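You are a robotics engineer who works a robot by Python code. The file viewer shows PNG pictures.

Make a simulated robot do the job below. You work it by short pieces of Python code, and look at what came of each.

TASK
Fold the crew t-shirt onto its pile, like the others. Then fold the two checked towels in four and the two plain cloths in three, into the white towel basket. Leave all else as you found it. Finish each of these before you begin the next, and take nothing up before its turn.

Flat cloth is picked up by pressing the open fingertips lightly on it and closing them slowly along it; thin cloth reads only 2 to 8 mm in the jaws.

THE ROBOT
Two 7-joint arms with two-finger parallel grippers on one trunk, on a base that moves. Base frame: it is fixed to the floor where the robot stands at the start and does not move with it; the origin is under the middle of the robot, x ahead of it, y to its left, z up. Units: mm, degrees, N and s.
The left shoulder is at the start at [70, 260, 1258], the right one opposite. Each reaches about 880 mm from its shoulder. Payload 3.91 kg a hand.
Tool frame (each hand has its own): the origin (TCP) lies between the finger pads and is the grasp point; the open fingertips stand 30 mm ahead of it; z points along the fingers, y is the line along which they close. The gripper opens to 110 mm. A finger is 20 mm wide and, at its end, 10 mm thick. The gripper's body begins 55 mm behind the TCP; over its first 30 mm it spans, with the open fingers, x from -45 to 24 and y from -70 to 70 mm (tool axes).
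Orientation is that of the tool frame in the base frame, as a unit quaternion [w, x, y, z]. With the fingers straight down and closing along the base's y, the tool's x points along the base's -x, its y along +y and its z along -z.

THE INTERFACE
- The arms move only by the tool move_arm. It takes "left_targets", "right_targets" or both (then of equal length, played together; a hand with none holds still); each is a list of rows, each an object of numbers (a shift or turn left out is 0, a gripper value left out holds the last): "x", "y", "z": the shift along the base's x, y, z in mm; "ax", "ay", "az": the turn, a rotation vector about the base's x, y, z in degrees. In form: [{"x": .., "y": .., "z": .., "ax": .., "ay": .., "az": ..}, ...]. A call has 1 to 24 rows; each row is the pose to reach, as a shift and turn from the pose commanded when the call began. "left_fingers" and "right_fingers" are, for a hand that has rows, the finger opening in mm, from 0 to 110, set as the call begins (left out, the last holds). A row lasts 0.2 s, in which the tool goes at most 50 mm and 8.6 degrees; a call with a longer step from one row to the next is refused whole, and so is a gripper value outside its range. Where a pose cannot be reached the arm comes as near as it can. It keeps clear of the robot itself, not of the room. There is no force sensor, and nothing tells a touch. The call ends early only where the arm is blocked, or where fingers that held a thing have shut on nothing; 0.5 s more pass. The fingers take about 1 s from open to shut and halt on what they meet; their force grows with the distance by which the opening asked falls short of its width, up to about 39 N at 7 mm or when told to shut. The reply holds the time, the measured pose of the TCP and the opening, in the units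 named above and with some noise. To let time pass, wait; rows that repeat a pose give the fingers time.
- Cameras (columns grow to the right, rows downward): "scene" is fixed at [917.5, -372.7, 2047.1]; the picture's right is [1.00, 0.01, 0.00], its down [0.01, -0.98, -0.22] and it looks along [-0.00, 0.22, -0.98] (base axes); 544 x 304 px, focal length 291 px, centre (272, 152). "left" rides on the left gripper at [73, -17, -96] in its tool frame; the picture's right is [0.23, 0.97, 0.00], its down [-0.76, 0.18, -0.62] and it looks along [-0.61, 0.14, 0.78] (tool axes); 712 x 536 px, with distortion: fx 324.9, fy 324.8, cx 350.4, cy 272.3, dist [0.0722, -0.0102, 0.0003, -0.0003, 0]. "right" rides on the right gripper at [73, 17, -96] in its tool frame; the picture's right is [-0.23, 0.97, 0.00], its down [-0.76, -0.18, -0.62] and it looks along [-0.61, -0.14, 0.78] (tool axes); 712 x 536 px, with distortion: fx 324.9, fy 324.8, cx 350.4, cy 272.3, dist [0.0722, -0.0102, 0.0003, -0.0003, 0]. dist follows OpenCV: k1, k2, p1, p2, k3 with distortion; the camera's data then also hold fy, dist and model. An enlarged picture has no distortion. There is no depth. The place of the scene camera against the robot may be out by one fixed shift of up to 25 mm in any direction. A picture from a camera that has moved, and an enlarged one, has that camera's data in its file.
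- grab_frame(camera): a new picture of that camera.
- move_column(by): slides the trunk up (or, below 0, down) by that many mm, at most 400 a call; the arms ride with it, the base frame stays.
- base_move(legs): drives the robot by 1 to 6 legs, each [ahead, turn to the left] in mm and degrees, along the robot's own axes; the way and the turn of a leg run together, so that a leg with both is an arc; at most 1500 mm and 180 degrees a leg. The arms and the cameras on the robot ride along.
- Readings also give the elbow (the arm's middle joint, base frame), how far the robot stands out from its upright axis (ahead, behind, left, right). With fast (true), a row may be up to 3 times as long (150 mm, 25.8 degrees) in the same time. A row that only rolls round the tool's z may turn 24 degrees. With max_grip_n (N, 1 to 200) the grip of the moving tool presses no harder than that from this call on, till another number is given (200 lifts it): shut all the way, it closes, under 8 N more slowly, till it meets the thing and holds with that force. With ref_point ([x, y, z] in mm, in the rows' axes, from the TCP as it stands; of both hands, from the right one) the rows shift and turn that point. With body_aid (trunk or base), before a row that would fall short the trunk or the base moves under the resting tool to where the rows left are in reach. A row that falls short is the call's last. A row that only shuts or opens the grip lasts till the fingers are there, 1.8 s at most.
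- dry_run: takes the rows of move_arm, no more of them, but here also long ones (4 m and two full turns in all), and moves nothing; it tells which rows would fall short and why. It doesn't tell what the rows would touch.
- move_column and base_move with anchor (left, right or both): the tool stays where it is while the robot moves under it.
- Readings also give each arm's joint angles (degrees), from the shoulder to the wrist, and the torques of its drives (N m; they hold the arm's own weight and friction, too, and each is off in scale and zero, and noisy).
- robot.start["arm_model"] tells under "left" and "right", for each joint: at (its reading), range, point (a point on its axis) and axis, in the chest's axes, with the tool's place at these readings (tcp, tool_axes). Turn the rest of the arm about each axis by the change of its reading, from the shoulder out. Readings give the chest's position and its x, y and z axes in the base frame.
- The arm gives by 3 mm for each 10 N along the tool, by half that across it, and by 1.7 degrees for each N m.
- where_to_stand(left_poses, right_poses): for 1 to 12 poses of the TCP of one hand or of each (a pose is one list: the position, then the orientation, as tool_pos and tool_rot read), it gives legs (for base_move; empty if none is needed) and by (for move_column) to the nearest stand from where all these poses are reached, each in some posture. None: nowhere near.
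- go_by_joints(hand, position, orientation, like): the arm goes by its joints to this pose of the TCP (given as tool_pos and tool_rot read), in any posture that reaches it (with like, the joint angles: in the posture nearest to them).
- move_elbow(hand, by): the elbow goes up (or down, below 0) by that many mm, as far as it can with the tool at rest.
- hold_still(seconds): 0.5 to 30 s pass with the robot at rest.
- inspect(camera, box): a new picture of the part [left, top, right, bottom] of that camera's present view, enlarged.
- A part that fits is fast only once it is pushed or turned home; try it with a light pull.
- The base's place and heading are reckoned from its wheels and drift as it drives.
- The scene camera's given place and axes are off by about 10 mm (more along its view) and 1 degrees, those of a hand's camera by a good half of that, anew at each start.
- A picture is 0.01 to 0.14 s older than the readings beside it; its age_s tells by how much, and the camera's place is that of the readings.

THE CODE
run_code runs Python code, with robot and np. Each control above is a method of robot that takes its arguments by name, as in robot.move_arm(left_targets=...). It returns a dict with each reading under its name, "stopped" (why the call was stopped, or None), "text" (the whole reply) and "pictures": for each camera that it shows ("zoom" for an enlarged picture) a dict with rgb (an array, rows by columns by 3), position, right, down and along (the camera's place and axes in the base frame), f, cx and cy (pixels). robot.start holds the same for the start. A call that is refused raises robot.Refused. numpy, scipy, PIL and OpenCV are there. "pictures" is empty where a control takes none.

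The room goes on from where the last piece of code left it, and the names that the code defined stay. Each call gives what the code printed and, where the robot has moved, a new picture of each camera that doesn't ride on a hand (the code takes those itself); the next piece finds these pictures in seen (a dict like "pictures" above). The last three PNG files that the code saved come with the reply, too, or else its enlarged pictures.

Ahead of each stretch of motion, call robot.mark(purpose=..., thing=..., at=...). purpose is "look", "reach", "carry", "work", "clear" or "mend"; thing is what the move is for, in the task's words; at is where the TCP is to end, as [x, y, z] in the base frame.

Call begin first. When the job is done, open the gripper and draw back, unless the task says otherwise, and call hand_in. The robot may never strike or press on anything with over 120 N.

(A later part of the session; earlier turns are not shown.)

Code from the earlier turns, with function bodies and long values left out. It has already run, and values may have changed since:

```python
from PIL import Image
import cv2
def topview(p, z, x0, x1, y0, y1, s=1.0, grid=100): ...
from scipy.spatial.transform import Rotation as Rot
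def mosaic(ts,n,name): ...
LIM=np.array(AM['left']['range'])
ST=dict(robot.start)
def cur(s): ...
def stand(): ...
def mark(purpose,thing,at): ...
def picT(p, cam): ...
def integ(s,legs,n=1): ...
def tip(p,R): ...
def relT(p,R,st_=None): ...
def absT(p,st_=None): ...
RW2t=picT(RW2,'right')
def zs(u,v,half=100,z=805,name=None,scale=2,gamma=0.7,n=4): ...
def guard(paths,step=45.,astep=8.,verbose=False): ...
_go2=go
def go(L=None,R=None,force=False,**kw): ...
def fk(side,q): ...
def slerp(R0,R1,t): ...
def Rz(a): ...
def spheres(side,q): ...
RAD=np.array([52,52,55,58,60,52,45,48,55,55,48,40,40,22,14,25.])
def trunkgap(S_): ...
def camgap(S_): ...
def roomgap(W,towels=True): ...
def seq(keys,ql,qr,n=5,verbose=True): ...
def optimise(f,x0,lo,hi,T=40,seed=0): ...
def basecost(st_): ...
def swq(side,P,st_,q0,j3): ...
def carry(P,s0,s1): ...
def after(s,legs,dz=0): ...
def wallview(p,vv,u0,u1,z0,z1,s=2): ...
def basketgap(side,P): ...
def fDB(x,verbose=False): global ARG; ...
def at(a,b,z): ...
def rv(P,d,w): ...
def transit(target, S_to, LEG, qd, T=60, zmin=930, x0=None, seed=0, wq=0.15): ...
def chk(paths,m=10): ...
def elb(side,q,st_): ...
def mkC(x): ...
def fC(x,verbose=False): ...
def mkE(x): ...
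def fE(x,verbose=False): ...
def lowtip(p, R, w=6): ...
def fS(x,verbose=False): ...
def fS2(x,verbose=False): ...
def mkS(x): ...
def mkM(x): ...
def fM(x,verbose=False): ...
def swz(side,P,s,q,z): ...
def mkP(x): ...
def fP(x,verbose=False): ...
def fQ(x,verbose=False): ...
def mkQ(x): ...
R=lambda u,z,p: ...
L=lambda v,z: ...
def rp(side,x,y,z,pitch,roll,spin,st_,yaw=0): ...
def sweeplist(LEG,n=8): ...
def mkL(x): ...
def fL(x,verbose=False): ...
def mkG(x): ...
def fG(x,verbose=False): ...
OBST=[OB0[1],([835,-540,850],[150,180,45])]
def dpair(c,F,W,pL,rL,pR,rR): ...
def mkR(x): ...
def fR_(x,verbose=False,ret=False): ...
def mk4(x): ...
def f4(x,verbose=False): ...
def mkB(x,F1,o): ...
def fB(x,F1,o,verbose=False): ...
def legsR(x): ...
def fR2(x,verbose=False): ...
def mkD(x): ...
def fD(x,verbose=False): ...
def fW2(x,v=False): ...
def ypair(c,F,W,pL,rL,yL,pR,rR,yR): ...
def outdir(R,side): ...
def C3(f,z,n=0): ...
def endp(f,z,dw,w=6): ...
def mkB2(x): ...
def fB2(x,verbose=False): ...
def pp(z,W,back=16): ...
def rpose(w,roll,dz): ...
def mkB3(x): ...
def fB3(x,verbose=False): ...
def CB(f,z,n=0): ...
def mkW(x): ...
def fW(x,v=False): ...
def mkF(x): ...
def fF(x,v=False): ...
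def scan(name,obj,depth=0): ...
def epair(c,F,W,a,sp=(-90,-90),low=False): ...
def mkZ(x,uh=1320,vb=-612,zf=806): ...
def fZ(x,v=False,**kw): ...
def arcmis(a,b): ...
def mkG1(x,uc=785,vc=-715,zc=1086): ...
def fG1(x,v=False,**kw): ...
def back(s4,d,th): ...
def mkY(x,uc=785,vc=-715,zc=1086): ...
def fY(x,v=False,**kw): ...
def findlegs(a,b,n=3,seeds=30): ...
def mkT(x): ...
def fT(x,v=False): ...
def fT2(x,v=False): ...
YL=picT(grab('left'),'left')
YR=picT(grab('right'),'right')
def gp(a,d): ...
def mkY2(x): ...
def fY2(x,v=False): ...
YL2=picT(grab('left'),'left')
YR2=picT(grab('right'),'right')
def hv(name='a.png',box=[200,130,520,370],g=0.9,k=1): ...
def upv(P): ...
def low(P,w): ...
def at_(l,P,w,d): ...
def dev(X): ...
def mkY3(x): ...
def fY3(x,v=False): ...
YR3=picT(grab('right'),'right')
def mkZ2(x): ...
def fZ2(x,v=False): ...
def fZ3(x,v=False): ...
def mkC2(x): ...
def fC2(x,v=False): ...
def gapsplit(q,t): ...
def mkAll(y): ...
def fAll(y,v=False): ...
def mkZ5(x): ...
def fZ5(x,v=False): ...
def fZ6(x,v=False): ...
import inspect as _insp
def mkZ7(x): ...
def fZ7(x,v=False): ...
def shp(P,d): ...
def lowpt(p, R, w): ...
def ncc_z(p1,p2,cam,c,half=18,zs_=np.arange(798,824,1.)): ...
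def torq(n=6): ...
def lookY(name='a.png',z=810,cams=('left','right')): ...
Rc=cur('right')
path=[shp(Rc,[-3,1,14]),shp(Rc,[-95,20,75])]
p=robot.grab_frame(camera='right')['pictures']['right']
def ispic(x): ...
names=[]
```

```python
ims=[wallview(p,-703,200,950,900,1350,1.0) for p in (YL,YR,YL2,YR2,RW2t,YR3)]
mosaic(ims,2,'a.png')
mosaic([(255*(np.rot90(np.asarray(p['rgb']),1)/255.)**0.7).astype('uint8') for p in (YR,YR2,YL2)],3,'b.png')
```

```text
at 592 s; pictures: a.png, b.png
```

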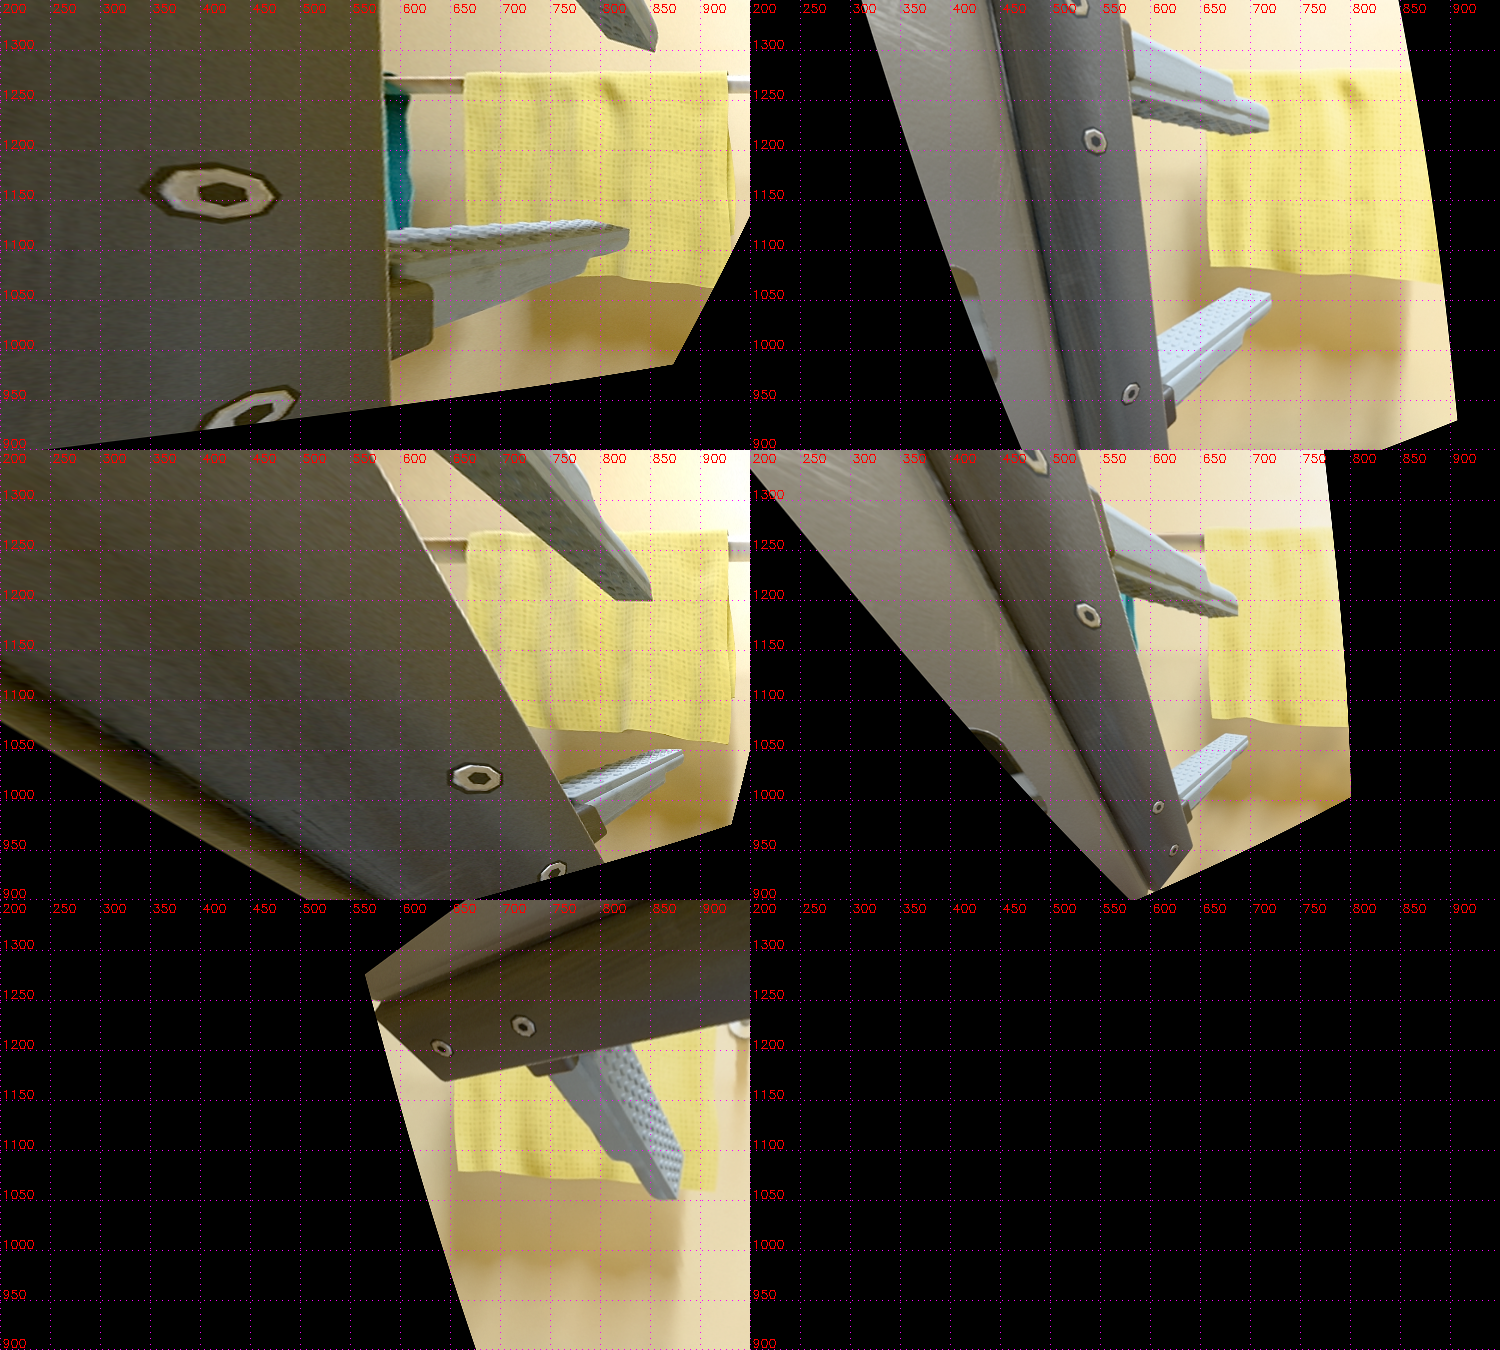

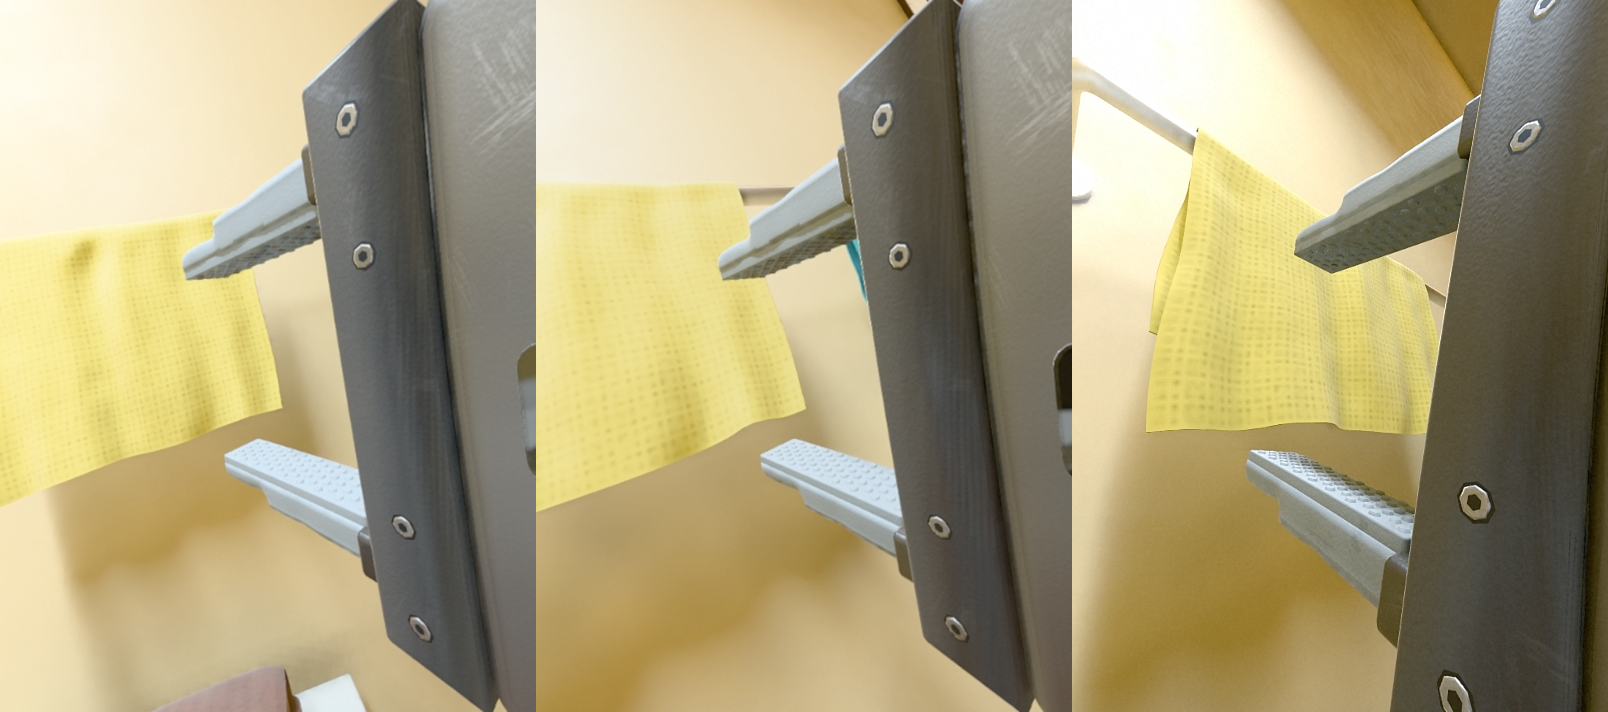

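```python
NEU=(-2,3)
S=stand();qa=(np.array(ST['left_joint angles']),np.array(ST['right_joint angles']));Cc=(cur('left'),cur('right'))
UC=468;HZ=1085;HV=-722;WG=195
TEALB=([468,-755,1160],[150,55,115]);PILE=([835,-540,845],[150,180,45])
def relpair(st_,c,F,W,a):
    P=Rz(st_[2])@[c[0],c[1],0]+[st_[0],st_[1],c[2]];return epair(P,st_[2]+F,W,a)
def tealgap(q,side,t):
    W=absT(spheres(side,q),t);return (np.linalg.norm(np.maximum(np.abs(W-TEALB[0])-TEALB[1],0),axis=1)-RAD).min()
def mkG(x):
    d1,t1,d2,t2,dz=x[:5];LG=[(-d1,-t1),(-d2,-t2)];s1=after(S,LG,dz)
    A=relpair(S,x[5:8],x[8],x[9],x[10:16])
    M=tuple(rv(((c[0]+a[0])/2,slerp(c[1],a[1],0.5)),x[16+3*i:19+3*i],[0,0,0]) for i,(c,a) in enumerate(zip(Cc,A)))
    g=[x[22],NEU[0],x[24],x[23],NEU[1],x[25]]
    G0=epair((UC,HV+110,HZ-14),-90,WG,g);G1=epair((UC,HV,HZ-4),-90,WG,g)
    return LG,s1,[(S,*Cc),(S,*M),(S,*A)],[(s1,*(carry(P,S,s1) for P in A)),(s1,*G0),(s1,*G1)]
def fG(x,v=False):
    global OBST
    LG,s1,Ka,Kb=mkG(x);OBST=[PILE]
    c,out=seq(Ka,*qa,n=5,verbose=v);ql,qr=out[-1]
    tr=[np.r_[t,S[3]] for t in integ(S[:3],LG,4)];a,b=spheres('left',ql),spheres('right',qr)
    g=min(min(roomgap(absT(a,t)),roomgap(absT(b,t))) for t in tr);tg=min(tealgap(qr,'right',t) for t in tr);tg0=min(tealgap(o[1],'right',S) for o in out[1:])
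    c+=1.5*max(0,50-g)+1.5*max(0,70-tg)+max(0,70-tg0)+max(basecost(t) for t in tr)
    c2,o2=seq(Kb,ql,qr,n=4,verbose=v)
    for q2 in out[1:]+o2: c+=sum(3*max(0,-6-q[1])+max(0,q[3]-116)+0.7*max(0,abs(q[4])-48)+1.5*max(0,-100-q[5]) for q in q2)
    ln=sum(np.linalg.norm(K[i][j][0]-K[i+1][j][0]) for K in (Ka,Kb) for i in (0,1) for j in (1,2))
    an=sum(np.degrees(Rot.from_matrix(K[i][j][1]@K[i+1][j][1].T).magnitude()) for K in (Ka,Kb) for i in (0,1) for j in (1,2))
    if v: print('sweep',round(g),round(tg),round(tg0),'stand',np.round(s1),'len',round(ln),round(an))
    return c+c2+0.01*ln+0.03*an+0.3*(abs(x[22]-122)+abs(x[23]-122))+0.6*(abs(x[24])+abs(x[25]))+0.01*(abs(x[0])+abs(x[2])+abs(x[4]))+0.1*(abs(x[1])+abs(x[3]))
xG=np.array([200,30,170,36,0, 520,30,1120,0,260, 95,-5,0,100,5,0, 0,0,30,0,20,30, 120,120,0,0],float)
loG=[0,-10,0,-10,-200, 380,-150,980,-30,190]+[50,-30,-40]*2+[-120]*6+[105,105,-15,-15]
hiG=[400,70,400,70,116, 680,200,1300,30,420]+[130,30,40]*2+[120]*6+[135,135,15,15]
fG(xG,True)
xG=optimise(fG,xG,loG,hiG,T=100);print(np.round(xG).astype(int).tolist());fG(xG,True)
```

```text
[ 618 -288  -18 1313] L [ 34  -7 -32  86 -57 -96  12] R [ 31   1   0  80 -38 -81 120] {'gap': 89, 'trunk': 37, 'cam': 11, 'room': 49, 'lim': 15, 'j4': 80} err 0 jump 0
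[ 618 -288  -18 1313] L [  35   12  -44  123  -67 -102   25] R [  62   31 -106  120   64  -77  126] {'gap': 86, 'trunk': 43, 'cam': 8, 'room': -63, 'lim': 12, 'j4': 91} err 0 jump 62
[ 618 -288  -18 1313] L [  54   31  -80  137  -84 -115   70] R [ 25  17 -81 128  83 -21  70] {'gap': 75, 'trunk': 56, 'cam': 16, 'room': -5, 'lim': 0, 'j4': 121} err 89 jump 46
[ 383  -29  -84 1313] L [  54   31  -80  137  -84 -115   70] R [ 25  17 -81 128  83 -21  70] {'gap': 137, 'trunk': 56, 'cam': 26, 'room': 162, 'lim': 0, 'j4': 127} err 76 jump 0
[ 383  -29  -84 1313] L [  78    6 -140   96  -53 -115  103] R [ 27   7 -79  85  83   3  99] {'gap': 57, 'trunk': 64, 'cam': 38, 'room': 45, 'lim': 0, 'j4': 85} err 214 jump 15
[ 383  -29  -84 1313] L [  80   -6 -147   66  -65 -114  127] R [ 36   3 -72  65  73   2 114] {'gap': 30, 'trunk': 52, 'cam': 57, 'room': 71, 'lim': 0, 'j4': 64} err 110 jump 12
sweep 42 -10 36 stand [ 383.  -29.  -84. 1313.] len 966 184
evals 3867 cost 75.3
[135, 35, 336, 34, -163, 644, 146, 1149, 9, 190, 90, 3, -10, 119, 7, -5, -21, -41, -113, 63, -27, -89, 105, 122, 15, 13]
[ 618 -288  -18 1313] L [ 34  -7 -32  86 -57 -96  12] R [ 31   1   0  80 -38 -81 120] {'gap': 89, 'trunk': 37, 'cam': 11, 'room': 49, 'lim': 15, 'j4': 80} err 0 jump 0
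[ 618 -288  -18 1313] L [  66   16 -105  100  -32  -85   52] R [ 31   7 -46  73  19 -28 114] {'gap': 74, 'trunk': 51, 'cam': 19, 'room': 37, 'lim': 22, 'j4': 73} err 0 jump 17
[ 618 -288  -18 1313] L [ 106   26 -139  124  -44 -100   87] R [ 31  -5 -59  80  48   4  95] {'gap': 65, 'trunk': 34, 'cam': 47, 'room': 36, 'lim': 8, 'j4': 77} err 0 jump 10
[ 397  100  -87 1151] L [ 106   26 -139  124  -44 -100   87] R [ 31  -5 -59  80  48   4  95] {'gap': 74, 'trunk': 34, 'cam': 61, 'room': 35, 'lim': 8, 'j4': 80} err 0 jump 0
[ 397  100  -87 1151] L [ 100   13 -121   99  -37 -101   65] R [ 38  10 -52  91  39  -4 106] {'gap': 51, 'trunk': 47, 'cam': 43, 'room': 61, 'lim': 13, 'j4': 84} err 0 jump 9
[ 397  100  -87 1151] L [ 104    0 -139   71  -30  -77   75] R [ 50   3 -47  61  33   8 118] {'gap': 51, 'trunk': 61, 'cam': 52, 'room': 77, 'lim': 7, 'j4': 61} err 0 jump 8
sweep 49 72 72 stand [ 397.  100.  -87. 1151.] len 1270 171
at 592 s; pictures: none, as the robot has not moved
```

```python
def mkG(x):
    d1,t1,d2,t2,dz=x[:5];LG=[(-d1,-t1),(-d2,-t2)];s1=after(S,LG,dz)
    A=relpair(S,x[5:8],x[8],x[9],x[10:16])
    M=tuple(rv(((c[0]+a[0])/2,slerp(c[1],a[1],0.5)),x[16+3*i:19+3*i],x[26+3*i:29+3*i]) for i,(c,a) in enumerate(zip(Cc,A)))
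    g=[x[22],NEU[0],x[24],x[23],NEU[1],x[25]]
    G0=epair((UC,HV+110,HZ-14),-90,WG,g);G1=epair((UC,HV,HZ-4),-90,WG,g)
    A1=tuple(carry(P,S,s1) for P in A)
    B=tuple(rv(((c[0]+a[0])/2,slerp(c[1],a[1],0.5)),x[32+6*i:35+6*i],x[35+6*i:38+6*i]) for i,(c,a) in enumerate(zip(A1,G0)))
    return LG,s1,[(S,*Cc),(S,*M),(S,*A)],[(s1,*A1),(s1,*B),(s1,*G0),(s1,*G1)]
def fG(x,v=False):
    global OBST
    LG,s1,Ka,Kb=mkG(x);OBST=[PILE]
    c,out=seq(Ka,*qa,n=4,verbose=v);ql,qr=out[-1]
    tr=[np.r_[t,S[3]] for t in integ(S[:3],LG,4)];a,b=spheres('left',ql),spheres('right',qr)
    g=min(min(roomgap(absT(a,t)),roomgap(absT(b,t))) for t in tr);tg=min(tealgap(qr,'right',t) for t in tr);tg0=min(tealgap(o[1],'right',S) for o in out[1:])
    c+=1.5*max(0,50-g)+1.5*max(0,70-tg)+max(0,70-tg0)+max(basecost(t) for t in tr)
    c2,o2=seq(Kb,ql,qr,n=4,verbose=v)
    for q2 in out[1:]+o2: c+=sum(3*max(0,-7-q[1])+max(0,q[3]-116)+0.3*max(0,abs(q[4])-52)+1.5*max(0,-100-q[5]) for q in q2)
    c+=sum(0.5*max(0,abs(q[2])-35)+0.3*max(0,abs(q[4])-35) for q in o2[-1])
    for k in Ka[1:]: c+=sum(max(0,950-(P[0]+30*P[1][:,2])[2]) for P in k[1:])
    ln=sum(np.linalg.norm(K[i][j][0]-K[i+1][j][0]) for K in (Ka,Kb) for i in range(len(K)-1) for j in (1,2))
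    an=sum(np.degrees(Rot.from_matrix(K[i][j][1]@K[i+1][j][1].T).magnitude()) for K in (Ka,Kb) for i in range(len(K)-1) for j in (1,2))
    if v: print('sweep',round(g),round(tg),round(tg0),'stand',np.round(s1),'len',round(ln),round(an))
    return c+c2+0.01*ln+0.03*an+0.3*(abs(x[22]-120)+abs(x[23]-120))+0.6*(abs(x[24])+abs(x[25]))+0.01*(abs(x[0])+abs(x[2])+abs(x[4]))+0.1*(abs(x[1])+abs(x[3]))
loG=[0,-10,0,-10,-200, 380,-150,950,-30,190]+[20,-30,-50]*2+[-150]*6+[105,105,-15,-15]+[-35]*6+([-150]*3+[-35]*3)*2
hiG=[400,70,400,70,116, 760,260,1300,40,520]+[130,30,50]*2+[150]*6+[135,135,15,15]+[35]*6+([150]*3+[35]*3)*2
for A_ in ([640,80,1000,10,400, 75,0,0,85,5,0],[650,100,1020,0,450, 90,0,0,90,0,0],[620,50,1000,0,350, 60,0,0,80,0,0]):
    x=np.array([170,30,260,38,0]+A_+[0,0,20,0,0,20, 118,118,0,0]+[0]*18,float);print(fG(x,True))
```

```text
[ 618 -288  -18 1313] L [ 34  -7 -32  86 -57 -96  12] R [ 31   1   0  80 -38 -81 120] {'gap': 89, 'trunk': 37, 'cam': 11, 'room': 49, 'lim': 15, 'j4': 80} err 0 jump 0
[ 618 -288  -18 1313] L [ 37  17 -44 110 -62 -94  26] R [ 22  11 -20 100 -16 -59 120] {'gap': 109, 'trunk': 47, 'cam': 11, 'room': 28, 'lim': 17, 'j4': 86} err 0 jump 9
[ 618 -288  -18 1313] L [  77   33 -113  114  -77  -97  100] R [ 16  12 -31  98  12 -25 104] {'gap': 199, 'trunk': 78, 'cam': 37, 'room': 10, 'lim': 7, 'j4': 98} err 0 jump 21
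[ 376   37  -86 1313] L [  77   33 -113  114  -77  -97  100] R [ 16  12 -31  98  12 -25 104] {'gap': 264, 'trunk': 78, 'cam': 71, 'room': 75, 'lim': 7, 'j4': 98} err 0 jump 0
[ 376   37  -86 1313] L [  78   20 -125  101  -74 -115  111] R [ 14   2 -35  93  28  -4  91] {'gap': 149, 'trunk': 55, 'cam': 61, 'room': 76, 'lim': 0, 'j4': 92} err 10 jump 5
[ 376   37  -86 1313] L [  83    2 -147   85  -48 -115  109] R [ 15  -7 -37  81  38  20  87] {'gap': 44, 'trunk': 14, 'cam': 59, 'room': 78, 'lim': 0, 'j4': 80} err 57 jump 9
[ 376   37  -86 1313] L [  82  -12 -147   56  -55  -93  130] R [ 31 -12 -29  55  34  27  95] {'gap': -7, 'trunk': 13, 'cam': 65, 'room': 77, 'lim': 0, 'j4': 55} err 158 jump 14
sweep 21 -28 42 stand [ 376.   37.  -86. 1313.] len 870 184
1320.9307684170608
[ 618 -288  -18 1313] L [ 34  -7 -32  86 -57 -96  12] R [ 31   1   0  80 -38 -81 120] {'gap': 89, 'trunk': 37, 'cam': 11, 'room': 49, 'lim': 15, 'j4': 80} err 0 jump 0
[ 618 -288  -18 1313] L [ 68  32 -94 112 -38 -80  46] R [ 29  22 -46 104  12 -64 124] {'gap': 112, 'trunk': 53, 'cam': 15, 'room': 11, 'lim': 20, 'j4': 88} err 0 jump 34
[ 618 -288  -18 1313] L [  87   20 -147   98  -84 -109  147] R [ 29  17 -69  98  64 -31 101] {'gap': 149, 'trunk': 83, 'cam': 63, 'room': 4, 'lim': 0, 'j4': 97} err 204 jump 46
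[ 376   37  -86 1313] L [  87   20 -147   98  -84 -109  147] R [ 29  17 -69  98  64 -31 101] {'gap': 230, 'trunk': 85, 'cam': 81, 'room': 71, 'lim': 0, 'j4': 97} err 50 jump 0
[ 376   37  -86 1313] L [  84   14 -144   95  -67 -115  123] R [ 30  10 -72  87  69 -15 102] {'gap': 151, 'trunk': 71, 'cam': 67, 'room': 52, 'lim': 0, 'j4': 87} err 21 jump 8
[ 376   37  -86 1313] L [  83    2 -147   85  -48 -115  109] R [ 31   2 -73  72  73   2 107] {'gap': 44, 'trunk': 53, 'cam': 61, 'room': 54, 'lim': 0, 'j4': 72} err 57 jump 8
[ 376   37  -86 1313] L [  82  -12 -147   56  -55  -93  130] R [ 41  -6 -63  43  63   8 124] {'gap': -7, 'trunk': 36, 'cam': 65, 'room': 78, 'lim': 0, 'j4': 42} err 158 jump 14
sweep 36 -15 29 stand [ 376.   37.  -86. 1313.] len 970 179
2210.58849151773
[ 618 -288  -18 1313] L [ 34  -7 -32  86 -57 -96  12] R [ 31   1   0  80 -38 -81 120] {'gap': 89, 'trunk': 37, 'cam': 11, 'room': 49, 'lim': 15, 'j4': 80} err 0 jump 0
[ 618 -288  -18 1313] L [ 30   5 -24 107 -65 -94   5] R [ 28  22 -41 105   1 -69 131] {'gap': 99, 'trunk': 43, 'cam': 9, 'room': 15, 'lim': 17, 'j4': 88} err 0 jump 17
[ 618 -288  -18 1313] L [ 66  45 -95 117  -7 -72  10] R [ 35  20 -82 104  76 -47  98] {'gap': 158, 'trunk': 81, 'cam': 21, 'room': -14, 'lim': 7, 'j4': 104} err 0 jump 31
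[ 376   37  -86 1313] L [ 66  45 -95 117  -7 -72  10] R [ 35  20 -82 104  76 -47  98] {'gap': 208, 'trunk': 91, 'cam': 42, 'room': 107, 'lim': 7, 'j4': 104} err 0 jump 0
[ 376   37  -86 1313] L [  56   30 -112  103   84  -47  -59] R [ 36  13 -85  91  80 -26 103] {'gap': 135, 'trunk': 76, 'cam': 37, 'room': 67, 'lim': 0, 'j4': 90} err 12 jump 52
[ 376   37  -86 1313] L [ 45  19 -99  76  84 -13 -53] R [ 37   3 -86  69  83  -8 113] {'gap': 66, 'trunk': 55, 'cam': 84, 'room': 41, 'lim': 0, 'j4': 68} err 1 jump 8
[ 376   37  -86 1313] L [ 50   9 -91  45  70  -9 -32] R [ 45  -6 -76  37  70  -2 133] {'gap': 67, 'trunk': 37, 'cam': 100, 'room': 42, 'lim': 3, 'j4': 37} err 0 jump 11
sweep 27 -32 29 stand [ 376.   37.  -86. 1313.] len 801 180
624.442888125811
at 592 s; pictures: none, as the robot has not moved
```

```python
print(LIM)
for k in ('xY','xY2','xY3','yAll','xA','xT','xT2','qd','qG','S_to'):
    if k in globals(): print(k,np.round(np.array(globals()[k],float),0).tolist())
s1=np.array([400,0,-86,1284.])
G1=epair((UC,HV,HZ-4),-90,WG,[118,-2,0,118,3,0])
for side,P in zip(('left','right'),G1):
    for j3 in (-90,-60,-30,0,30,60):
        q=swq(side,P,s1,[30,0,j3,70,0,10,90],j3);print(side,j3,np.round(q),np.round(elb(side,q,s1)))
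```

```text
[[ -66.  170.]
 [ -23.  147.]
 [-147.  147.]
 [   2.  144.]
 [ -84.   84.]
 [-115.  115.]
 [-172.  172.]]
xY [277.0, 46.0, 1284.0, 25.0, -20.0, -114.0, 114.0, -0.0, 0.0, 116.0, 17.0, 2.0, 105.0, 10.0, -32.0, 134.0, 14.0, 1.0, 106.0, -22.0, -4.0, 127.0, -1.0, 11.0, 74.0, -18.0, -6.0, 64.0, -16.0, -1.0, 0.0, -617.0, 627.0, -241.0, -16.0]
xY2 [114.0, -0.0, -0.0, 117.0, 17.0, 0.0, 105.0, 3.0, -24.0, 129.0, 12.0, 6.0, 105.0, -29.0, -1.0, 125.0, 0.0, 9.0, 82.0, -15.0, -16.0, 62.0, -17.0, -1.0, 12.0, -621.0, 24.0, 264.0, 46.0]
xY3 [108.0, -1.0, -3.0, 117.0, 23.0, -5.0, 103.0, 1.0, -6.0, 127.0, 6.0, 12.0, 108.0, -3.0, -0.0, 121.0, 8.0, 6.0, 75.0, -3.0, -5.0, 49.0, -1.0, -6.0, 7.0, -630.0, 22.0, 276.0, 44.0]
xT [8.0, 44.0, 113.0, 15.0, 5.0, 8.0, -10.0, 42.0, 42.0, 10.0, 1.0, 5.0, -9.0, 67.0, 191.0, -15.0, 3.0, -36.0, 150.0, 8.0, -14.0, 6.0, -2.0, -28.0]
xT2 [23.0, 47.0, 86.0, 15.0, 12.0, -7.0, 7.0, 68.0, 49.0, 12.0, 3.0, 11.0, 141.0, 81.0, 129.0, -19.0, 31.0, -22.0, 150.0, -11.0, -77.0, 13.0, 3.0, -31.0]
qd [[25.0, 19.0, -29.0, 78.0, -52.0, -50.0, 48.0], [30.0, -4.0, -66.0, 73.0, -19.0, -93.0, 114.0]]
S_to [417.0, -72.0, -61.0, 1284.0]
left -90 [  59.   12. -114.   61.   84.  -30.  -38.] [ 737. -363. 1080.]
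left -60 [ 51.  14. -94.  66.  74. -15. -46.] [ 744. -336. 1046.]
left -30 [ 41.  13. -72.  70.  61.  -2. -56.] [ 736. -302. 1008.]
left 0 [ 35.  10. -57.  73.  50.   5. -65.] [ 719. -278.  984.]
left 30 [ 72. -23. 147.  59. -84. -56. 172.] [ 555. -389. 1150.]
left 60 [ 72. -23. 147.  56. -84. -58. 172.] [ 555. -389. 1149.]
right -90 [ 29.  -2. -45.  73.  46.  11.  99.] [ 193. -287.  965.]
right -60 [ 25.  -6. -32.  75.  34.  16.  90.] [ 216. -264.  955.]
right -30 [ 22. -11. -22.  76.  22.  19.  82.] [ 241. -246.  953.]
right 0 [ 20. -16. -11.  77.  10.  20.  74.] [ 268. -232.  955.]
right 30 [ 19. -22.   1.  77.  -4.  21.  65.] [ 299. -223.  965.]
right 60 [ 19. -23.   2.  77.  -5.  21.  64.] [ 302. -223.  966.]
at 592 s; pictures: none, as the robot has not moved
```

```python
def fkT(side,q,st_):
    p,R,_=fk(side,q);return absT(p,st_),Rz(st_[2])@R
print(fkT('left',qa[0],S)[0],cur('left')[0],fkT('right',qa[1],S)[0],cur('right')[0])
Sa=S+[0,0,0,30]
Ca=tuple(shp(P,[0,0,30]) for P in Cc)
def mkG(x):
    d1,t1,d2,t2=x[:4];LG=[(-d1,-t1),(-d2,-t2)];s1=after(Sa,LG)
    qA=(x[4:11],x[11:18]);qM=((qa[0]+qA[0])/2+x[18:25],(qa[1]+qA[1])/2+x[25:32])
    Ka=[(Sa,*Ca)]
    for t in (0.33,0.67,1):
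        Ka.append((Sa,*[fkT(s,(1-t)**2*qa[i]+2*t*(1-t)*qM[i]+t*t*qA[i],Sa) for i,s in enumerate(('left','right'))]))
    g=[x[32],NEU[0],x[34],x[33],NEU[1],x[35]]
    G0=epair((UC,HV+110,HZ-14),-90,WG,g);G1=epair((UC,HV,HZ-4),-90,WG,g)
    A1=tuple(carry(P,Sa,s1) for P in Ka[-1][1:])
    return LG,s1,Ka,[(s1,*A1),(s1,*G0),(s1,*G1)]
def fG(x,v=False):
    global OBST
    LG,s1,Ka,Kb=mkG(x);OBST=[PILE]
    c,out=seq(Ka,*qa,n=3,verbose=v);ql,qr=out[-1]
    tr=[np.r_[t,Sa[3]] for t in integ(Sa[:3],LG,4)];a,b=spheres('left',ql),spheres('right',qr)
    g=min(min(roomgap(absT(a,t)),roomgap(absT(b,t))) for t in tr);tg=min(tealgap(qr,'right',t) for t in tr);tg0=min(tealgap(o[1],'right',Sa) for o in out[1:])
    c+=1.5*max(0,55-g)+1.5*max(0,70-tg)+max(0,70-tg0)+max(basecost(t) for t in tr)
    c2,o2=seq(Kb,ql,qr,n=5,verbose=v)
    for q2 in out[1:]+o2: c+=sum(2*max(0,-10-q[1])+max(0,q[3]-116)+0.3*max(0,abs(q[4])-55)+1.5*max(0,-100-q[5]) for q in q2)
    c+=sum(0.3*max(0,abs(q[2])-55) for q in o2[-1])
    for k in Ka[1:]: c+=sum(max(0,950-(P[0]+30*P[1][:,2])[2]) for P in k[1:])
    ln=sum(np.linalg.norm(K[i][j][0]-K[i+1][j][0]) for K in (Ka,Kb) for i in range(len(K)-1) for j in (1,2))
    an=sum(np.degrees(Rot.from_matrix(K[i][j][1]@K[i+1][j][1].T).magnitude()) for K in (Ka,Kb) for i in range(len(K)-1) for j in (1,2))
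    if v: print('sweep',round(g),round(tg),round(tg0),'stand',np.round(s1),'len',round(ln),round(an),[[np.round(P[0]).tolist() for P in k[1:]] for k in Ka[1:]])
    return c+c2+0.01*ln+0.03*an+0.3*(abs(x[32]-120)+abs(x[33]-120))+0.6*(abs(x[34])+abs(x[35]))+0.01*(abs(x[0])+abs(x[2]))+0.1*(abs(x[1])+abs(x[3]))
loG=[0,-10,0,-10]+[-20,-10,-90,60,-60,-90,-110]+[-20,-10,-70,60,-60,-90,30]+[-30]*14+[105,105,-15,-15]
hiG=[400,70,400,70]+[70,40,20,118,60,30,30]+[70,30,40,118,60,30,140]+[30]*14+[135,135,15,15]
xG=np.array([150,20,230,42]+[22,12,-45,102,30,-25,-50]+[15,-4,-20,105,15,-15,90]+[0]*14+[118,118,0,0],float)
print(fG(xG,True))
xG=optimise(fG,xG,loG,hiG,T=100);print(np.round(xG).astype(int).tolist());fG(xG,True)
```

```text
[1163.6 -466.7  942.8] [1164.4 -465.3  943.5] [1190.3 -686.5  914.8] [1190.3 -685.   916. ]
[ 618 -288  -18 1343] L [ 34  -7 -32  86 -57 -96  12] R [ 31   1   0  80 -38 -81 120] {'gap': 89, 'trunk': 37, 'cam': 11, 'room': 49, 'lim': 15, 'j4': 80} err 0 jump 0
[ 618 -288  -18 1343] L [ 39   5 -47  89 -43 -68  18] R [ 27   5 -14  88 -23 -57 120] {'gap': 42, 'trunk': 44, 'cam': 24, 'room': 60, 'lim': 19, 'j4': 84} err 0 jump 9
[ 618 -288  -18 1343] L [ 46  19 -73  96   8 -50   1] R [ 23   6 -24  97   4 -37 109] {'gap': 44, 'trunk': 66, 'cam': 54, 'room': 56, 'lim': 28, 'j4': 92} err 0 jump 18
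[ 618 -288  -18 1343] L [ 44  23 -84  99  57 -35 -33] R [ 17   2 -28 105  23 -16  94] {'gap': 74, 'trunk': 56, 'cam': 67, 'room': 40, 'lim': 24, 'j4': 99} err 0 jump 21
[ 370  -26  -80 1343] L [ 44  23 -84  99  57 -35 -33] R [ 17   2 -28 105  23 -16  94] {'gap': 117, 'trunk': 56, 'cam': 81, 'room': 72, 'lim': 24, 'j4': 99} err 0 jump 0
[ 370  -26  -80 1343] L [ 36  17 -93  80  80  -2 -57] R [  3  -5 -34  91  38  25  82] {'gap': 67, 'trunk': 27, 'cam': 88, 'room': 52, 'lim': 4, 'j4': 80} err 0 jump 8
[ 370  -26  -80 1343] L [ 43   6 -85  53  69   0 -41] R [ 18  -7 -27  74  35  25  88] {'gap': 67, 'trunk': 19, 'cam': 100, 'room': 51, 'lim': 6, 'j4': 52} err 0 jump 6
sweep 25 -32 72 stand [ 370.  -26.  -80. 1343.] len 922 215 [[[1177.0, -497.0, 978.0], [1234.0, -635.0, 998.0]], [[1221.0, -483.0, 1030.0], [1240.0, -606.0, 1081.0]], [[1254.0, -400.0, 1100.0], [1197.0, -603.0, 1165.0]]]
296.8301156426133
evals 4491 cost 26.7
[175, 6, 241, 38, 11, 15, -29, 108, -5, -24, -39, 22, -4, -36, 103, 15, -15, 94, -3, -1, 24, 13, -21, -1, 0, 2, -3, -1, 3, 15, 11, -9, 120, 120, 0, 0]
[ 618 -288  -18 1343] L [ 34  -7 -32  86 -57 -96  12] R [ 31   1   0  80 -38 -81 120] {'gap': 89, 'trunk': 37, 'cam': 11, 'room': 49, 'lim': 15, 'j4': 80} err 0 jump 0
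[ 618 -288  -18 1343] L [ 30   5 -29  98 -55 -69  11] R [ 31   5 -21  89 -15 -53 119] {'gap': 78, 'trunk': 45, 'cam': 21, 'room': 70, 'lim': 19, 'j4': 85} err 0 jump 10
[ 618 -288  -18 1343] L [ 25  19 -37 106 -21 -45 -10] R [ 29   2 -33  97  10 -32 105] {'gap': 78, 'trunk': 57, 'cam': 53, 'room': 74, 'lim': 25, 'j4': 93} err 0 jump 13
[ 618 -288  -18 1343] L [ 15  21 -39 108   3 -24 -35] R [ 23  -2 -40 102  18 -16  96] {'gap': 84, 'trunk': 43, 'cam': 76, 'room': 56, 'lim': 21, 'j4': 99} err 0 jump 11
[ 280  -65  -62 1343] L [ 15  21 -39 108   3 -24 -35] R [ 23  -2 -40 102  18 -16  96] {'gap': 90, 'trunk': 43, 'cam': 91, 'room': 79, 'lim': 21, 'j4': 102} err 0 jump 0
[ 280  -65  -62 1343] L [ 19   6 -48  79  24  26 -72] R [ -2  -6 -33  94  53  31  78] {'gap': 50, 'trunk': 25, 'cam': 98, 'room': 77, 'lim': 16, 'j4': 79} err 0 jump 11
[ 280  -65  -62 1343] L [ 33  -8 -43  49  21  36 -68] R [ 10  -4 -25  84  49  26  85] {'gap': 66, 'trunk': 27, 'cam': 101, 'room': 77, 'lim': 15, 'j4': 49} err 0 jump 7
sweep 56 74 75 stand [ 280.  -65.  -62. 1343.] len 1067 246 [[[1186.0, -440.0, 988.0], [1267.0, -599.0, 1054.0]], [[1203.0, -412.0, 1020.0], [1263.0, -526.0, 1153.0]], [[1199.0, -384.0, 1037.0], [1214.0, -459.0, 1204.0]]]
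at 592 s; pictures: none, as the robot has not moved
```

```python
xG=optimise(fG,xG,loG,hiG,T=40,seed=1);print(np.round(xG).astype(int).tolist());fG(xG,True)
LG,s1,Ka,Kb=mkG(xG)
OBST=[PILE]
_,o=seq(Ka,*qa,n=3,verbose=False);_,o=seq(Kb,*o[-1],n=5,verbose=False);qG=o[-1];G1=Kb[-1][1:]
SB=np.array([618,-288,-17.8,1343.]);VT=-596;WT=205
def mkH(x,s1,G1,uc):
    X=np.array(x[:48]).reshape(8,6);y=x[48:]
    LB=[(y[7],y[8]),(y[9],y[10])];s4=after(s1,LB)
    P1=epair((uc,-630,1170),-90,WT,X[0]);P2=epair((uc+0.4*y[0],-605,1360),-90+0.3*y[2],WT,X[1]);P3=epair((uc+y[0],y[1],1610),-90+y[2],WT,X[2])
    C=relpair(s1,y[3:6],y[6],WT,X[3])
    Kb=[(s4,*(carry(P,s1,s4) for P in C))]+[(s4,*epair((u,VT,z),0,WT,a)) for (u,z),a in zip([(1355,1235),(1265,1165),(1160,1110),(1160,1065)],X[4:])]
    return LB,s4,[(s1,*G1),(s1,*P1),(s1,*P2),(s1,*P3),(s1,*C)],Kb
def fH(x,v=False):
    LB,s4,Ka,Kb=mkH(x,s1,G1,UC);X=np.array(x[:48]).reshape(8,6);y=x[48:]
    c,out=seq(Ka,*qG,n=3,verbose=v);ql,qr=out[-1]
    tr=[np.r_[t,s1[3]] for t in integ(s1[:3],LB,4)];a,b=spheres('left',ql),spheres('right',qr)
    g=min(min(roomgap(absT(a,t)),roomgap(absT(b,t))) for t in tr)
    # right corner of the hanging cloth against rail and wall
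    pc=[relT(*P,s1)[0] for P in (tip((Ka[-1][2][0]+60*Ka[-1][2][1][:,2]+0.25*(Ka[-1][2][0]-Ka[-1][1][0])),np.eye(3)*0),)][0] if False else None
    Pl,Pr=[P[0]+30*P[1][:,2] for P in Ka[-1][1:]];cr=relT(Pr+0.25*(Pr-Pl),np.eye(3),s1)[0];vmin=min(absT(cr,t)[1] for t in tr)
    c+=1.5*max(0,50-g)+max(0,-680-vmin)+max(basecost(t) for t in tr)+0.5*np.linalg.norm(s4[:2]-SB[:2])+1.0*abs(s4[2]-SB[2])
    c2,o2=seq(Kb,ql,qr,n=3,verbose=v);d=dev(X)
    for q2 in out[1:]+o2: c+=sum(2*max(0,-10-q[1])+max(0,q[3]-118)+0.3*max(0,abs(q[4])-55)+2*max(0,-101-q[5]) for q in q2)
    if v: print('sweep',round(g),round(vmin),'stand',np.round(s4),np.round(d).tolist());print(np.round(X).astype(int).tolist(),np.round(y).tolist())
    w=np.array([.4,.5,.8,.8,1.5,1.5,1,1])[:,None]
    return c+c2+(w*(0.08*d+0.018*d**2)).sum()+0.03*np.abs(X[3:,[0,3]]-40).sum()+0.03*np.abs(X[:,0]-X[:,3]).sum()+0.02*abs(y[5]-1330)
xH=np.array([115,-2,0,118,3,0, 112,-2,0,120,3,0, 115,-2,0,120,3,0, 95,-2,0,105,3,0, 75,-2,0,80,3,0, 68,-5,0,80,3,0, 60,-10,0,90,3,0, 59,-12,0,95,3,0, 10,-575,10, 600,40,1330,5, xG[2],xG[3],xG[0],xG[1]],float)
loH=[30,-30,-30]*16+[-60,-600,-10, 450,-100,1320,-30, 0,-10,0,-10];hiH=[140,30,30]*16+[100,-545,35, 750,200,1500,35, 400,60,400,60]
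print(fH(xH,True))
```

```text
evals 1897 cost 26.4
[173, 7, 241, 38, 9, 15, -29, 108, -5, -24, -39, 22, -4, -36, 103, 15, -15, 92, -3, 2, 22, 15, -21, -1, -2, -3, -3, 0, 12, 14, 9, -12, 120, 120, 0, 0]
[ 618 -288  -18 1343] L [ 34  -7 -32  86 -57 -96  12] R [ 31   1   0  80 -38 -81 120] {'gap': 89, 'trunk': 37, 'cam': 11, 'room': 49, 'lim': 15, 'j4': 80} err 0 jump 0
[ 618 -288  -18 1343] L [ 30   7 -30  99 -55 -69  10] R [ 29   6 -22  93 -15 -53 118] {'gap': 76, 'trunk': 45, 'cam': 21, 'room': 72, 'lim': 19, 'j4': 87} err 0 jump 11
[ 618 -288  -18 1343] L [ 24  21 -39 107 -21 -45 -11] R [ 27   3 -34 100  10 -33 103] {'gap': 77, 'trunk': 58, 'cam': 53, 'room': 66, 'lim': 25, 'j4': 97} err 0 jump 13
[ 618 -288  -18 1343] L [ 14  22 -40 108   4 -24 -34] R [ 23  -2 -39 102  18 -16  94] {'gap': 87, 'trunk': 42, 'cam': 76, 'room': 55, 'lim': 20, 'j4': 101} err 0 jump 11
[ 284  -63  -62 1343] L [ 14  22 -40 108   4 -24 -34] R [ 23  -2 -39 102  18 -16  94] {'gap': 95, 'trunk': 42, 'cam': 91, 'room': 71, 'lim': 20, 'j4': 102} err 0 jump 0
[ 284  -63  -62 1343] L [ 19   6 -48  79  25  26 -72] R [ -2  -6 -33  95  52  31  78] {'gap': 50, 'trunk': 25, 'cam': 98, 'room': 71, 'lim': 16, 'j4': 79} err 0 jump 11
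[ 284  -63  -62 1343] L [ 33  -8 -44  50  22  35 -68] R [ 10  -4 -25  83  48  26  85] {'gap': 66, 'trunk': 27, 'cam': 101, 'room': 77, 'lim': 15, 'j4': 49} err 0 jump 7
sweep 56 70 73 stand [ 284.  -63.  -62. 1343.] len 1044 243 [[[1184.0, -433.0, 985.0], [1250.0, -593.0, 1052.0]], [[1195.0, -407.0, 1015.0], [1245.0, -521.0, 1153.0]], [[1193.0, -383.0, 1028.0], [1215.0, -460.0, 1204.0]]]
[ 284  -63  -62 1343] L [ 33  -8 -44  50  22  35 -68] R [ 10  -4 -25  83  48  26  85] {'gap': 66, 'trunk': 33, 'cam': 101, 'room': 77, 'lim': 15, 'j4': 49} err 0 jump 0
[ 284  -63  -62 1343] L [ 24   9 -48  97  21   1 -74] R [  2  -4 -35 113  50  14  63] {'gap': 69, 'trunk': 32, 'cam': 104, 'room': 103, 'lim': 18, 'j4': 69} err 0 jump 19
[ 284  -63  -62 1343] L [ 37   6 -43 121  20 -38 -79] R [ 17 -14 -37 135  50 -11  34] {'gap': 75, 'trunk': -12, 'cam': 90, 'room': 85, 'lim': 8, 'j4': 106} err 0 jump 13
[ 284  -63  -62 1343] L [  69   -8  -34  121   40  -71 -104] R [ 71 -23 -26 135  84 -39 -14] {'gap': 73, 'trunk': -14, 'cam': 76, 'room': 167, 'lim': 0, 'j4': 120} err 101 jump 24
[ 284  -63  -62 1343] L [  35  -16  -36  135   82  -49 -163] R [ 40   3 -56 124  66 -44  64] {'gap': 3, 'trunk': 7, 'cam': 74, 'room': 87, 'lim': 0, 'j4': 124} err 13 jump 56
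[ 618 -288  -18 1343] L [  35  -16  -36  135   82  -49 -163] R [ 40   3 -56 124  66 -44  64] {'gap': 59, 'trunk': 13, 'cam': 90, 'room': 77, 'lim': 1, 'j4': 124} err 0 jump 0
[ 618 -288  -18 1343] L [  54  -23  -36   67   73  -43 -116] R [ 58  25 -40  82 -21 -32 148] {'gap': 74, 'trunk': 8, 'cam': 101, 'room': -44, 'lim': 0, 'j4': 67} err 22 jump 40
[ 618 -288  -18 1343] L [  41  -23  -42   83   84  -44 -129] R [ 43  35 -40 101 -13 -35 147] {'gap': 80, 'trunk': 3, 'cam': 100, 'room': -74, 'lim': 0, 'j4': 72} err 54 jump 7
[ 618 -288  -18 1343] L [  22  -23  -42  101   84  -37 -147] R [ 21  42 -40 113  12 -23 131] {'gap': 117, 'trunk': -25, 'cam': 108, 'room': -78, 'lim': 0, 'j4': 89} err 159 jump 9
[ 618 -288  -18 1343] L [  20  -23  -47   98   84  -42 -133] R [ 16  38 -41 104  19  -9 126] {'gap': 124, 'trunk': -33, 'cam': 107, 'room': -67, 'lim': 0, 'j4': 97} err 127 jump 4
sweep 77 -671 stand [ 618. -288.  -18. 1343.] [[0.0, 0.0], [0.0, 0.0], [0.0, 0.0], [0.0, 0.0], [0.0, 0.0], [3.0, 0.0], [8.0, 0.0], [10.0, 0.0]]
[[115, -2, 0, 118, 3, 0], [112, -2, 0, 120, 3, 0], [115, -2, 0, 120, 3, 0], [95, -2, 0, 105, 3, 0], [75, -2, 0, 80, 3, 0], [68, -5, 0, 80, 3, 0], [60, -10, 0, 90, 3, 0], [59, -12, 0, 95, 3, 0]] [10.0, -575.0, 10.0, 600.0, 40.0, 1330.0, 5.0, 241.0, 38.0, 173.0, 7.0]
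2983.659780875862
at 592 s; pictures: none, as the robot has not moved
```

```python
xH=optimise(fH,xH,loH,hiH,T=150);fH(xH,True)
```

```text
evals 4294 cost 124.2
[ 284  -63  -62 1343] L [ 33  -8 -44  50  22  35 -68] R [ 10  -4 -25  83  48  26  85] {'gap': 66, 'trunk': 33, 'cam': 101, 'room': 77, 'lim': 15, 'j4': 49} err 0 jump 0
[ 284  -63  -62 1343] L [ 25  11 -48  98  18  -1 -70] R [  5  -1 -35 101  51  32  70] {'gap': 70, 'trunk': 37, 'cam': 101, 'room': 101, 'lim': 19, 'j4': 69} err 0 jump 20
[ 284  -63  -62 1343] L [ 51   0 -37 124  16 -88 -77] R [ 20  -5 -38 118  47  15  53] {'gap': 71, 'trunk': 26, 'cam': 45, 'room': 83, 'lim': 17, 'j4': 108} err 0 jump 29
[ 284  -63  -62 1343] L [ 98  22 -66 118   7 -85 -30] R [ 56  -9 -28 124  40 -35  52] {'gap': 71, 'trunk': 34, 'cam': 23, 'room': 120, 'lim': 13, 'j4': 117} err 0 jump 17
[ 284  -63  -62 1343] L [ 93  46 -95 127  -3 -90   7] R [ 36 -10 -41 100  31 -23  78] {'gap': 75, 'trunk': 29, 'cam': 11, 'room': 78, 'lim': 12, 'j4': 100} err 0 jump 12
[ 585 -293  -12 1343] L [ 93  46 -95 127  -3 -90   7] R [ 36 -10 -41 100  31 -23  78] {'gap': 78, 'trunk': 29, 'cam': 16, 'room': 107, 'lim': 12, 'j4': 100} err 0 jump 0
[ 585 -293  -12 1343] L [  92   -8 -121   63   -7  -79   37] R [ 47   6 -13  83   4 -51 101] {'gap': 58, 'trunk': 45, 'cam': 24, 'room': 42, 'lim': 14, 'j4': 63} err 0 jump 28
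[ 585 -293  -12 1343] L [ 75  -3 -87  81 -23 -91  21] R [ 27  11  -4 100 -14 -39 109] {'gap': 57, 'trunk': 52, 'cam': 22, 'room': 33, 'lim': 17, 'j4': 70} err 0 jump 11
[ 585 -293  -12 1343] L [  60   -2  -76   97  -25 -101   17] R [  7  15   1 108 -14 -12 109] {'gap': 73, 'trunk': 52, 'cam': 8, 'room': 36, 'lim': 13, 'j4': 86} err 0 jump 9
[ 585 -293  -12 1343] L [ 51  -4 -64  93 -23 -99   8] R [ 11  16  -1 114 -21 -46 119] {'gap': 73, 'trunk': 43, 'cam': 7, 'room': 40, 'lim': 14, 'j4': 92} err 0 jump 11
sweep 77 -675 stand [ 585. -293.  -12. 1343.] [[3.0, 3.0], [4.0, 8.0], [6.0, 2.0], [5.0, 6.0], [4.0, 15.0], [2.0, 7.0], [7.0, 1.0], [7.0, 7.0]]
[[113, -1, -4, 133, 5, -4], [81, -1, 4, 139, -4, -1], [112, -10, 13, 138, 4, 1], [90, 2, 1, 113, 13, -5], [99, -3, -3, 79, -4, -8], [75, 3, -6, 86, 2, -6], [64, -10, 2, 98, 8, -6], [50, -12, 6, 74, 4, -7]] [50.0, -595.0, 17.0, 663.0, 142.0, 1331.0, 6.0, 231.0, 29.0, 159.0, 21.0]
at 592 s; pictures: none, as the robot has not moved
```

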